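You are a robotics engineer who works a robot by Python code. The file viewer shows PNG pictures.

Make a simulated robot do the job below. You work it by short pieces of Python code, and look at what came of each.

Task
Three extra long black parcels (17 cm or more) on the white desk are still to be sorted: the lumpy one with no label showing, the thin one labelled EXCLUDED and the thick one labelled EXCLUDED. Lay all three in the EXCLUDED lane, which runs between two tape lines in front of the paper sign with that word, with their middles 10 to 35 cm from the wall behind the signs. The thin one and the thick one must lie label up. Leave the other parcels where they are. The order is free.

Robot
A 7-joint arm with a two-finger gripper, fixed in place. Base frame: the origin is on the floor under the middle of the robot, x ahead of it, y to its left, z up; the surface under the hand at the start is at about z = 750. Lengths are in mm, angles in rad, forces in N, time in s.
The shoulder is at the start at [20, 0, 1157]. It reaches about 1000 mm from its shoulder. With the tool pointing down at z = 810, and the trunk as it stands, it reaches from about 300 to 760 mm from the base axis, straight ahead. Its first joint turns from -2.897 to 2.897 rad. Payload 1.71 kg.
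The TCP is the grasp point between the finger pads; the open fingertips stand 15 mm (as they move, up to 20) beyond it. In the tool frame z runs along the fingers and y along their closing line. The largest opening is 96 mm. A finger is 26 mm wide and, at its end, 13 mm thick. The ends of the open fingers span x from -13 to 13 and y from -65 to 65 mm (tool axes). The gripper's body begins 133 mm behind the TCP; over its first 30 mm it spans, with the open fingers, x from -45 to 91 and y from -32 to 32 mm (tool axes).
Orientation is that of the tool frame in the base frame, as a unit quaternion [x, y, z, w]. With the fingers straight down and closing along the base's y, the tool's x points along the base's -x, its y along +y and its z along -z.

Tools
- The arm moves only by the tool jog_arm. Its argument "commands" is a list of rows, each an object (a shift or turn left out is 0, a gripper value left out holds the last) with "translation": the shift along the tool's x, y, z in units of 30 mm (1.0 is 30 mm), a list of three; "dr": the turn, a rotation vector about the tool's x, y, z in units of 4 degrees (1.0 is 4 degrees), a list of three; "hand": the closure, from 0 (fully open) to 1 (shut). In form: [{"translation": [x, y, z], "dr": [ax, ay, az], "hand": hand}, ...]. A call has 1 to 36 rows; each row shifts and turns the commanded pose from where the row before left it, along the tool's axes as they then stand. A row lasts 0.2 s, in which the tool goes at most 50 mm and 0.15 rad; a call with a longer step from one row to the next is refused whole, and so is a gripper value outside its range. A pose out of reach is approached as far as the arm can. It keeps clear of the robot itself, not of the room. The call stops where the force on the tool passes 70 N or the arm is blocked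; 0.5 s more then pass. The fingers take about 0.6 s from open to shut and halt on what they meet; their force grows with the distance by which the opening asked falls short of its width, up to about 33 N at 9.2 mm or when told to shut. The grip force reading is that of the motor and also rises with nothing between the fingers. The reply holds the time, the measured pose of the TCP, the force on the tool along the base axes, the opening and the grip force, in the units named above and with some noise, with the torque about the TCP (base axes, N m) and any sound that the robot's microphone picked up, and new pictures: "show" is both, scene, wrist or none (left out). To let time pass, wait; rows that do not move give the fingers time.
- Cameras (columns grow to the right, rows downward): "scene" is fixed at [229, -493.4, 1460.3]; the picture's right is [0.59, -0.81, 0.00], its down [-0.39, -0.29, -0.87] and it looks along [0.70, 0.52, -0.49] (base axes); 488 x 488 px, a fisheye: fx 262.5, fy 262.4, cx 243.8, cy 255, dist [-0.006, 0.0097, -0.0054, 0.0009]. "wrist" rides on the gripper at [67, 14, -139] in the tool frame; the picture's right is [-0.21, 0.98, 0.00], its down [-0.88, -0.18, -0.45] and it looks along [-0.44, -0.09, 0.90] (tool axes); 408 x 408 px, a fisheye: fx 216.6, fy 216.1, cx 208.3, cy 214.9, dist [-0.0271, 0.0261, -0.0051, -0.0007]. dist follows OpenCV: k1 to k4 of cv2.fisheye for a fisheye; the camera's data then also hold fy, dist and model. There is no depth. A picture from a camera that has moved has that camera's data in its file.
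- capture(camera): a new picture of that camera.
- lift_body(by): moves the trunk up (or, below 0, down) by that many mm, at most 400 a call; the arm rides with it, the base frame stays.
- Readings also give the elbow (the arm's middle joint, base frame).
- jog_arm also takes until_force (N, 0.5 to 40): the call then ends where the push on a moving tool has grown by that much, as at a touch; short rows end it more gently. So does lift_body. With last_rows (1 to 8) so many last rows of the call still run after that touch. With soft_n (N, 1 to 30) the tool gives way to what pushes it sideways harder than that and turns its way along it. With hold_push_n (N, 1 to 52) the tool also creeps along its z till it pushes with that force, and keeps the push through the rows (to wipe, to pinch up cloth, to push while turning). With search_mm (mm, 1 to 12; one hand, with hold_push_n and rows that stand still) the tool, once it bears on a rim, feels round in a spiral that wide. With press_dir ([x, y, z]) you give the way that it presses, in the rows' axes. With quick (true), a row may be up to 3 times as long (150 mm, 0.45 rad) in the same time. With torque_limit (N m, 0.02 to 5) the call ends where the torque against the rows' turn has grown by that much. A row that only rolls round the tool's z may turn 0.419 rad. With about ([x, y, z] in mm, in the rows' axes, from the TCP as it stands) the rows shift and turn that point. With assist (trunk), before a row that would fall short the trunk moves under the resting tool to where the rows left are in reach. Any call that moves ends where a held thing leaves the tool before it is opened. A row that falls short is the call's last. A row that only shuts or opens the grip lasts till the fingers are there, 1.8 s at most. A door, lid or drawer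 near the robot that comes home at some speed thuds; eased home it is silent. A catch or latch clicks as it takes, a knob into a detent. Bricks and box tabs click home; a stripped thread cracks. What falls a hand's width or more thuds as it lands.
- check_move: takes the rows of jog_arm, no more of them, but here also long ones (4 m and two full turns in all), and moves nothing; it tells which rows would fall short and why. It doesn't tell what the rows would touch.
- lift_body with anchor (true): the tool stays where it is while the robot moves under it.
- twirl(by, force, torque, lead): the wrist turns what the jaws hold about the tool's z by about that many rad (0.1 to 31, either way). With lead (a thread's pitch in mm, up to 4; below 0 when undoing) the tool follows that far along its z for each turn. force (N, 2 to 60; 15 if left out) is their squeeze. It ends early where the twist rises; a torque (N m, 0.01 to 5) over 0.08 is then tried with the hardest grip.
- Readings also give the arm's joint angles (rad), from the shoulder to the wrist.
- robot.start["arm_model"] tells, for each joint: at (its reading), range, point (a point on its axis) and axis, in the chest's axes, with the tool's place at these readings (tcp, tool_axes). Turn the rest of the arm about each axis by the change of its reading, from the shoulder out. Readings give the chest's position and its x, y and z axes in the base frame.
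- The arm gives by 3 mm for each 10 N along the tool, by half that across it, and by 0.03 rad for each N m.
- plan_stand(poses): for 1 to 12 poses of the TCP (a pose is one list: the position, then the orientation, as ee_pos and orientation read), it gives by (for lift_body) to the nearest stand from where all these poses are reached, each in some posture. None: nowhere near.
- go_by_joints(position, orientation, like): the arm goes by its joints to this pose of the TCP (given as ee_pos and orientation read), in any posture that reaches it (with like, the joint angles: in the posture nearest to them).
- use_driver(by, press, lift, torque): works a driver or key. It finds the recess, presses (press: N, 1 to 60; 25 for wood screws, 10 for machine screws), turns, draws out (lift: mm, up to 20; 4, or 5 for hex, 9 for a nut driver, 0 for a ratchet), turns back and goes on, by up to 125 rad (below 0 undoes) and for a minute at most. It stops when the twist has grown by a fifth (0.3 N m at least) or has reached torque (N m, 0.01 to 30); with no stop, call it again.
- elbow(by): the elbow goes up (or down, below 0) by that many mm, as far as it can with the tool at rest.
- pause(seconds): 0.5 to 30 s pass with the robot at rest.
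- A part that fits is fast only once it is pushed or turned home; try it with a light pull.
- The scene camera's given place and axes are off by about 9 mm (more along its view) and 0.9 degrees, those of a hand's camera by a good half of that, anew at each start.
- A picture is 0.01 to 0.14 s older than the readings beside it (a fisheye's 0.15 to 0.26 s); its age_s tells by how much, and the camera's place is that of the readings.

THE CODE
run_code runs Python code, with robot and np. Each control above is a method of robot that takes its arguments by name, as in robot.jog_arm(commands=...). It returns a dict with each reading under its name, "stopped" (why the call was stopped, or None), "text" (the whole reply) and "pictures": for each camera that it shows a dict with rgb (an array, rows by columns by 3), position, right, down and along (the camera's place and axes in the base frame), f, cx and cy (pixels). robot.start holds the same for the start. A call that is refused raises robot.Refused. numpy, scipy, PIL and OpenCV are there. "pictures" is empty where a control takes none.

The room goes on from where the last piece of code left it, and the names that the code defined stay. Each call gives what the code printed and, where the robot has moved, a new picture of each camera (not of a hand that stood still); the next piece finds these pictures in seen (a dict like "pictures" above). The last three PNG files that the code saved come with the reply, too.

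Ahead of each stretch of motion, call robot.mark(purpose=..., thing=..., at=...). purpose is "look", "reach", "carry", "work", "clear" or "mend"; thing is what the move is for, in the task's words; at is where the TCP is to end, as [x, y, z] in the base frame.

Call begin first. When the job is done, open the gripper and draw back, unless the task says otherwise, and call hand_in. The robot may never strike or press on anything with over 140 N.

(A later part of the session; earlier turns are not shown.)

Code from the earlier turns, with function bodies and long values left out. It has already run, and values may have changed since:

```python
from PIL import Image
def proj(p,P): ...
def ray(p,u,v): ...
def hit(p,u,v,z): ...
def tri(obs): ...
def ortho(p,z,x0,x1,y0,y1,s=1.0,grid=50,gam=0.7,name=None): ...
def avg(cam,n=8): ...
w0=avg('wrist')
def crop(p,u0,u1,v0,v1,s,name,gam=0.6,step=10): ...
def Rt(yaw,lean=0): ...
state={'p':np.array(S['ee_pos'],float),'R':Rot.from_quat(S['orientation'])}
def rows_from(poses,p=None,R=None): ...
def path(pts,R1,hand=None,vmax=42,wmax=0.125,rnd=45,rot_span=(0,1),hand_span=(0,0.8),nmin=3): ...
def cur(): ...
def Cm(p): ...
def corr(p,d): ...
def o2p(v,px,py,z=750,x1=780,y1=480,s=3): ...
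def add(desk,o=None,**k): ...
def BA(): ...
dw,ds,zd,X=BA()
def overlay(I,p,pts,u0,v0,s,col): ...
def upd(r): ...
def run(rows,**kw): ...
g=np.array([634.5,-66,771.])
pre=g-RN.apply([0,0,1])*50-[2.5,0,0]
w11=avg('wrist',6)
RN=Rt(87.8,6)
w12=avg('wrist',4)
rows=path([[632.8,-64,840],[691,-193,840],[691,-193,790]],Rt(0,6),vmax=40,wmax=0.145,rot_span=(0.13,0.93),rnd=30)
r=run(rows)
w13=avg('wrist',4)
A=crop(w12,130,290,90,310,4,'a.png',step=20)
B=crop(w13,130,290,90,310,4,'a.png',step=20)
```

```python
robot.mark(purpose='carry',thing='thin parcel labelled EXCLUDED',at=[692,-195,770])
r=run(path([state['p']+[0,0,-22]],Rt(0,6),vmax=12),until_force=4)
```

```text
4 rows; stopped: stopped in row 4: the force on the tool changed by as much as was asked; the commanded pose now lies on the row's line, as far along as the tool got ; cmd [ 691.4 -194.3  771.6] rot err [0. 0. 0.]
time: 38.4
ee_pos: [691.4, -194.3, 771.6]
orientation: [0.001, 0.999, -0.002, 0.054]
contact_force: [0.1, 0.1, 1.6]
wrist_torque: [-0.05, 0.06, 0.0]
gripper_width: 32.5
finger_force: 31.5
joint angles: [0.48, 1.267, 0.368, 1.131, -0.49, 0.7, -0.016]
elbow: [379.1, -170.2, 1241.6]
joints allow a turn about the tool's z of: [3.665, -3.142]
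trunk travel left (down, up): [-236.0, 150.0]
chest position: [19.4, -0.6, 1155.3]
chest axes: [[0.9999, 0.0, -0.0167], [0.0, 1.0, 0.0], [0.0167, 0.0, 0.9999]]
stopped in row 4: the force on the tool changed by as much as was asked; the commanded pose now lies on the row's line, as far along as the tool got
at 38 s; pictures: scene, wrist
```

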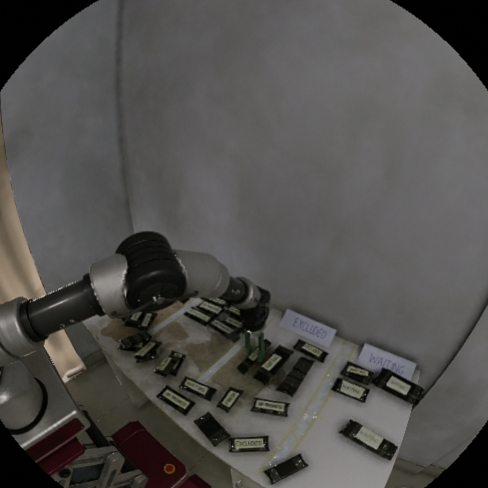

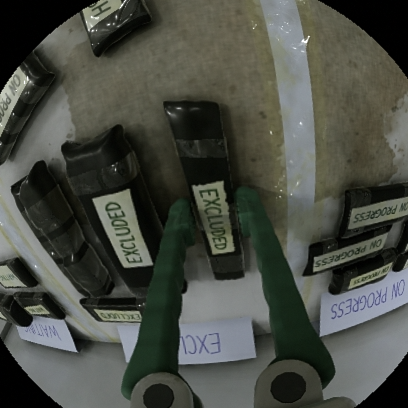

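```python
end=[560,-90,990]
robot.mark(purpose='clear',thing='thin parcel labelled EXCLUDED',at=end)
r=run([{'hand':0.55}])
assert state['w']>39
rows=path([state['p']+[-6,0,95],end],Rt(0,6),hand=0.0,vmax=42,hand_span=(0.3,0.85))
print(robot.check_move(commands=rows)['text'])
r=run(rows)
w14=avg('wrist',6);sc14=avg('scene',8)
ortho(corr(sc14,ds),762,300,1000,-780,500,1.15,name='a.png',gam=0.8)
ortho(corr(w14,dw),762,300,1000,-780,500,1.15,name='b.png',gam=0.8)
ortho(corr(w0,dw),762,300,1000,-780,500,1.15,name='c.png',gam=0.8)
```

```text
1 rows; stopped: None ; cmd [ 691.4 -194.3  771.6] rot err [0.11 0.23 0.12]
time: 39.1
ee_pos: [691.3, -194.6, 770.4]
orientation: [0.0, 0.999, -0.001, 0.052]
contact_force: [0.5, 0.6, -0.5]
mean force: [0.23, -0.37, 0.49]
wrist_torque: [0.04, 0.01, -0.01]
gripper_width: 43.1
finger_force: 0.1
joint angles: [0.478, 1.269, 0.368, 1.129, -0.489, 0.703, -0.016]
elbow: [379.1, -170.2, 1241.6]
joints allow a turn about the tool's z of: [3.665, -3.142]
trunk travel left (down, up): [-236.0, 150.0]
chest position: [19.4, -0.6, 1155.3]
chest axes: [[0.9999, 0.0, -0.0167], [0.0, 1.0, 0.0], [0.0167, 0.0, 0.9999]]
every row is in reach
10 rows; stopped: None ; cmd [560. -90. 990.] rot err [-0.12 -0.07  0.11]
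time: 42.3
ee_pos: [558.7, -90.8, 990.4]
orientation: [-0.001, 0.999, -0.001, 0.053]
contact_force: [0.2, -0.6, 0.3]
wrist_torque: [-0.01, -0.01, 0.02]
gripper_width: 96.3
finger_force: 0.0
joint angles: [0.524, 0.597, 0.463, 1.85, -0.391, 0.658, 0.152]
elbow: [249.0, -112.9, 1467.7]
joints allow a turn about the tool's z of: [4.014, -3.665]
trunk travel left (down, up): [-236.0, 150.0]
chest position: [19.4, -0.6, 1155.3]
chest axes: [[0.9999, 0.0, -0.0167], [0.0, 1.0, 0.0], [0.0167, 0.0, 0.9999]]
at 42 s; pictures: scene, wrist, a.png, b.png, c.png
```

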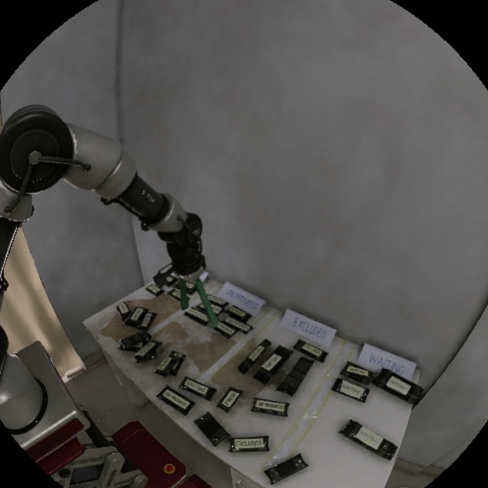

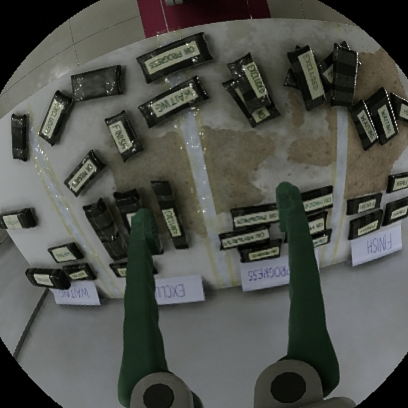

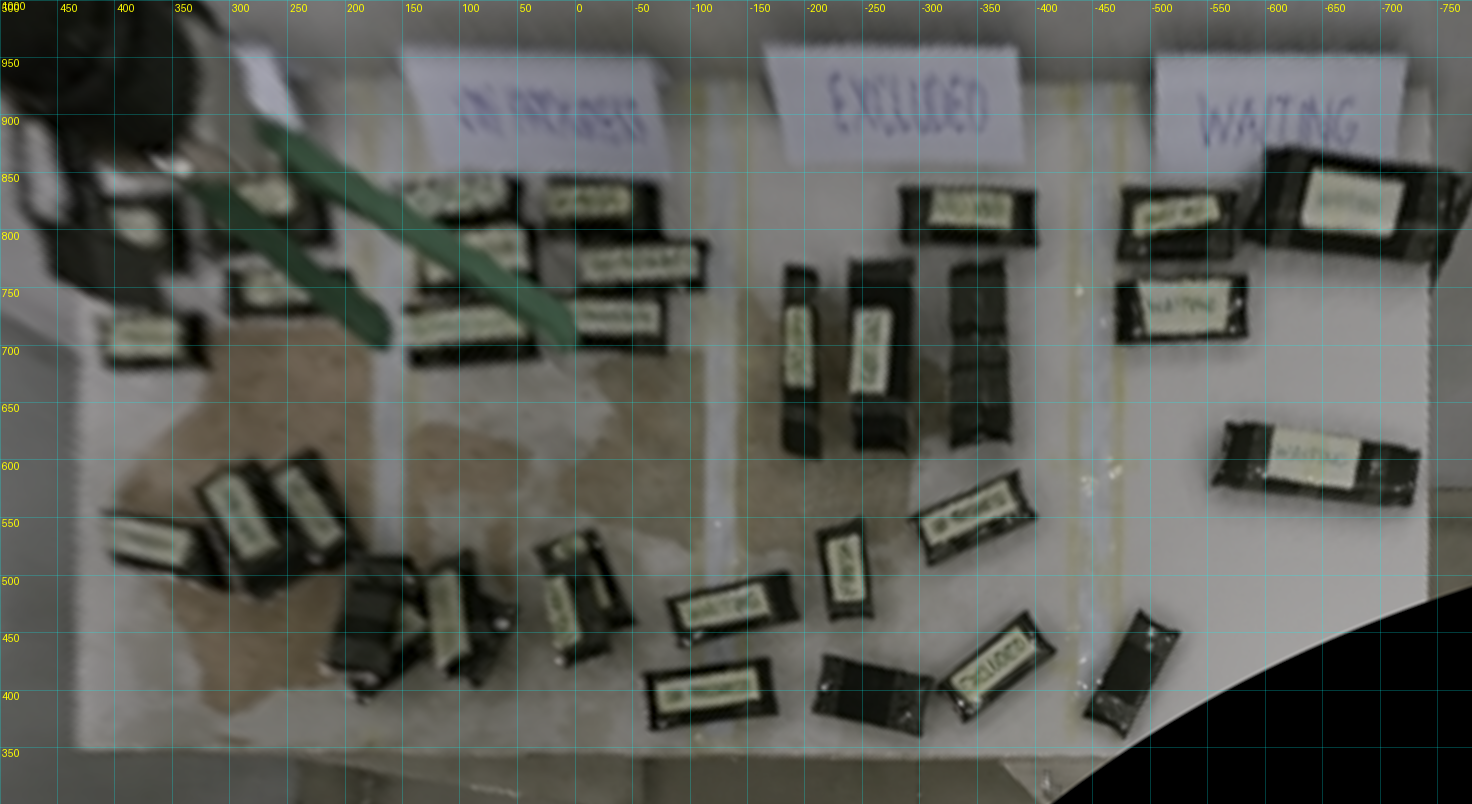

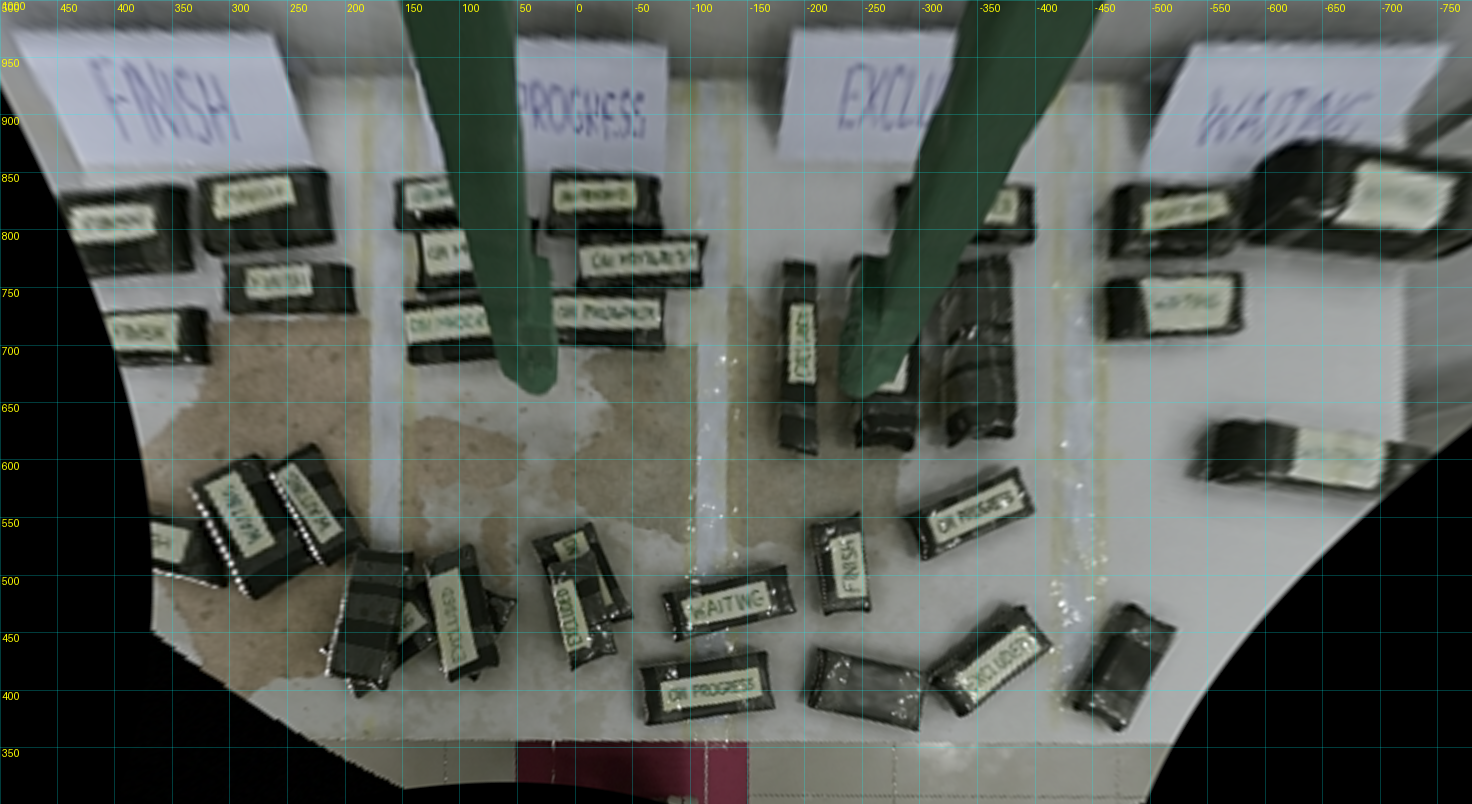

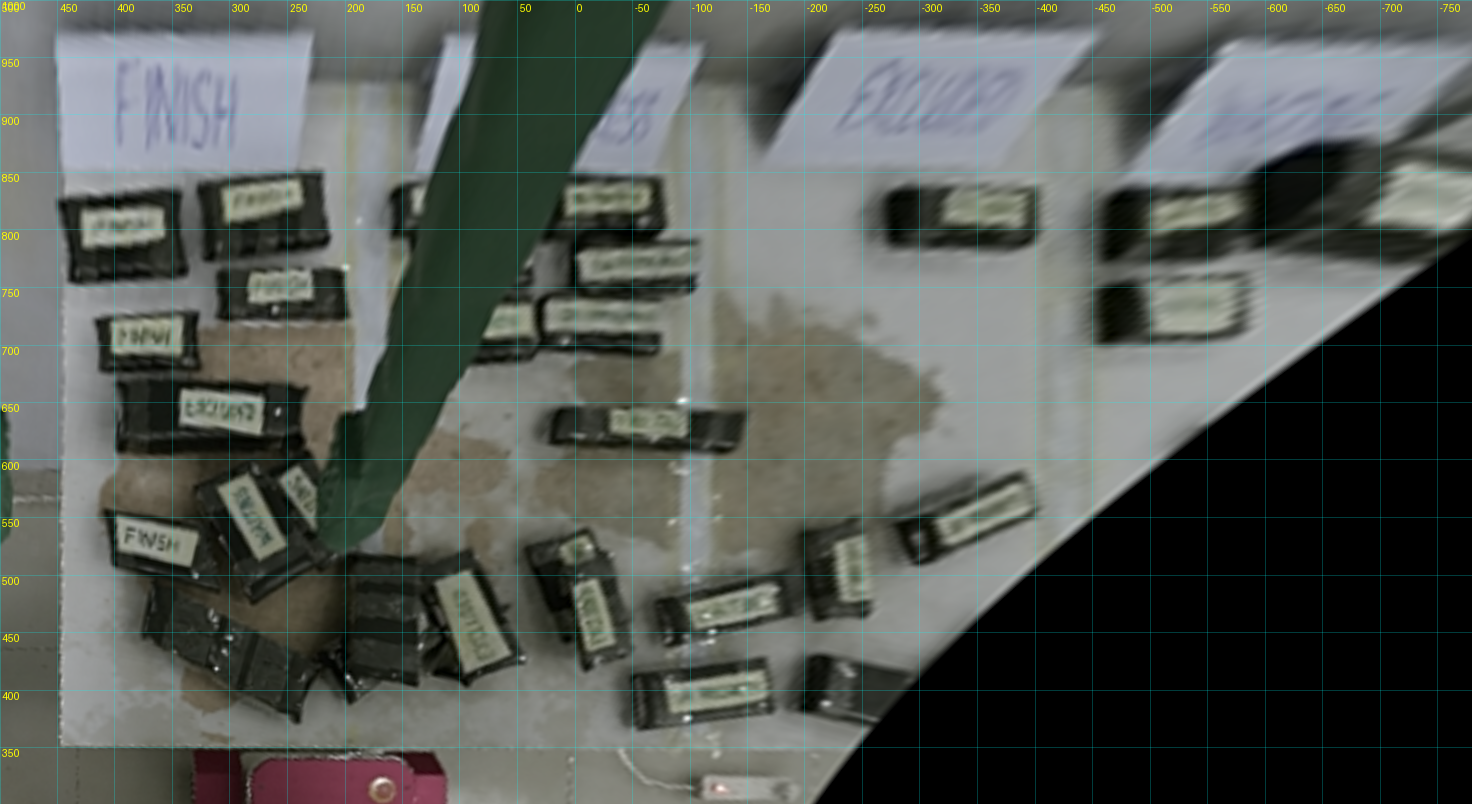

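Request:
hand_in()

```text
Handed in.
```

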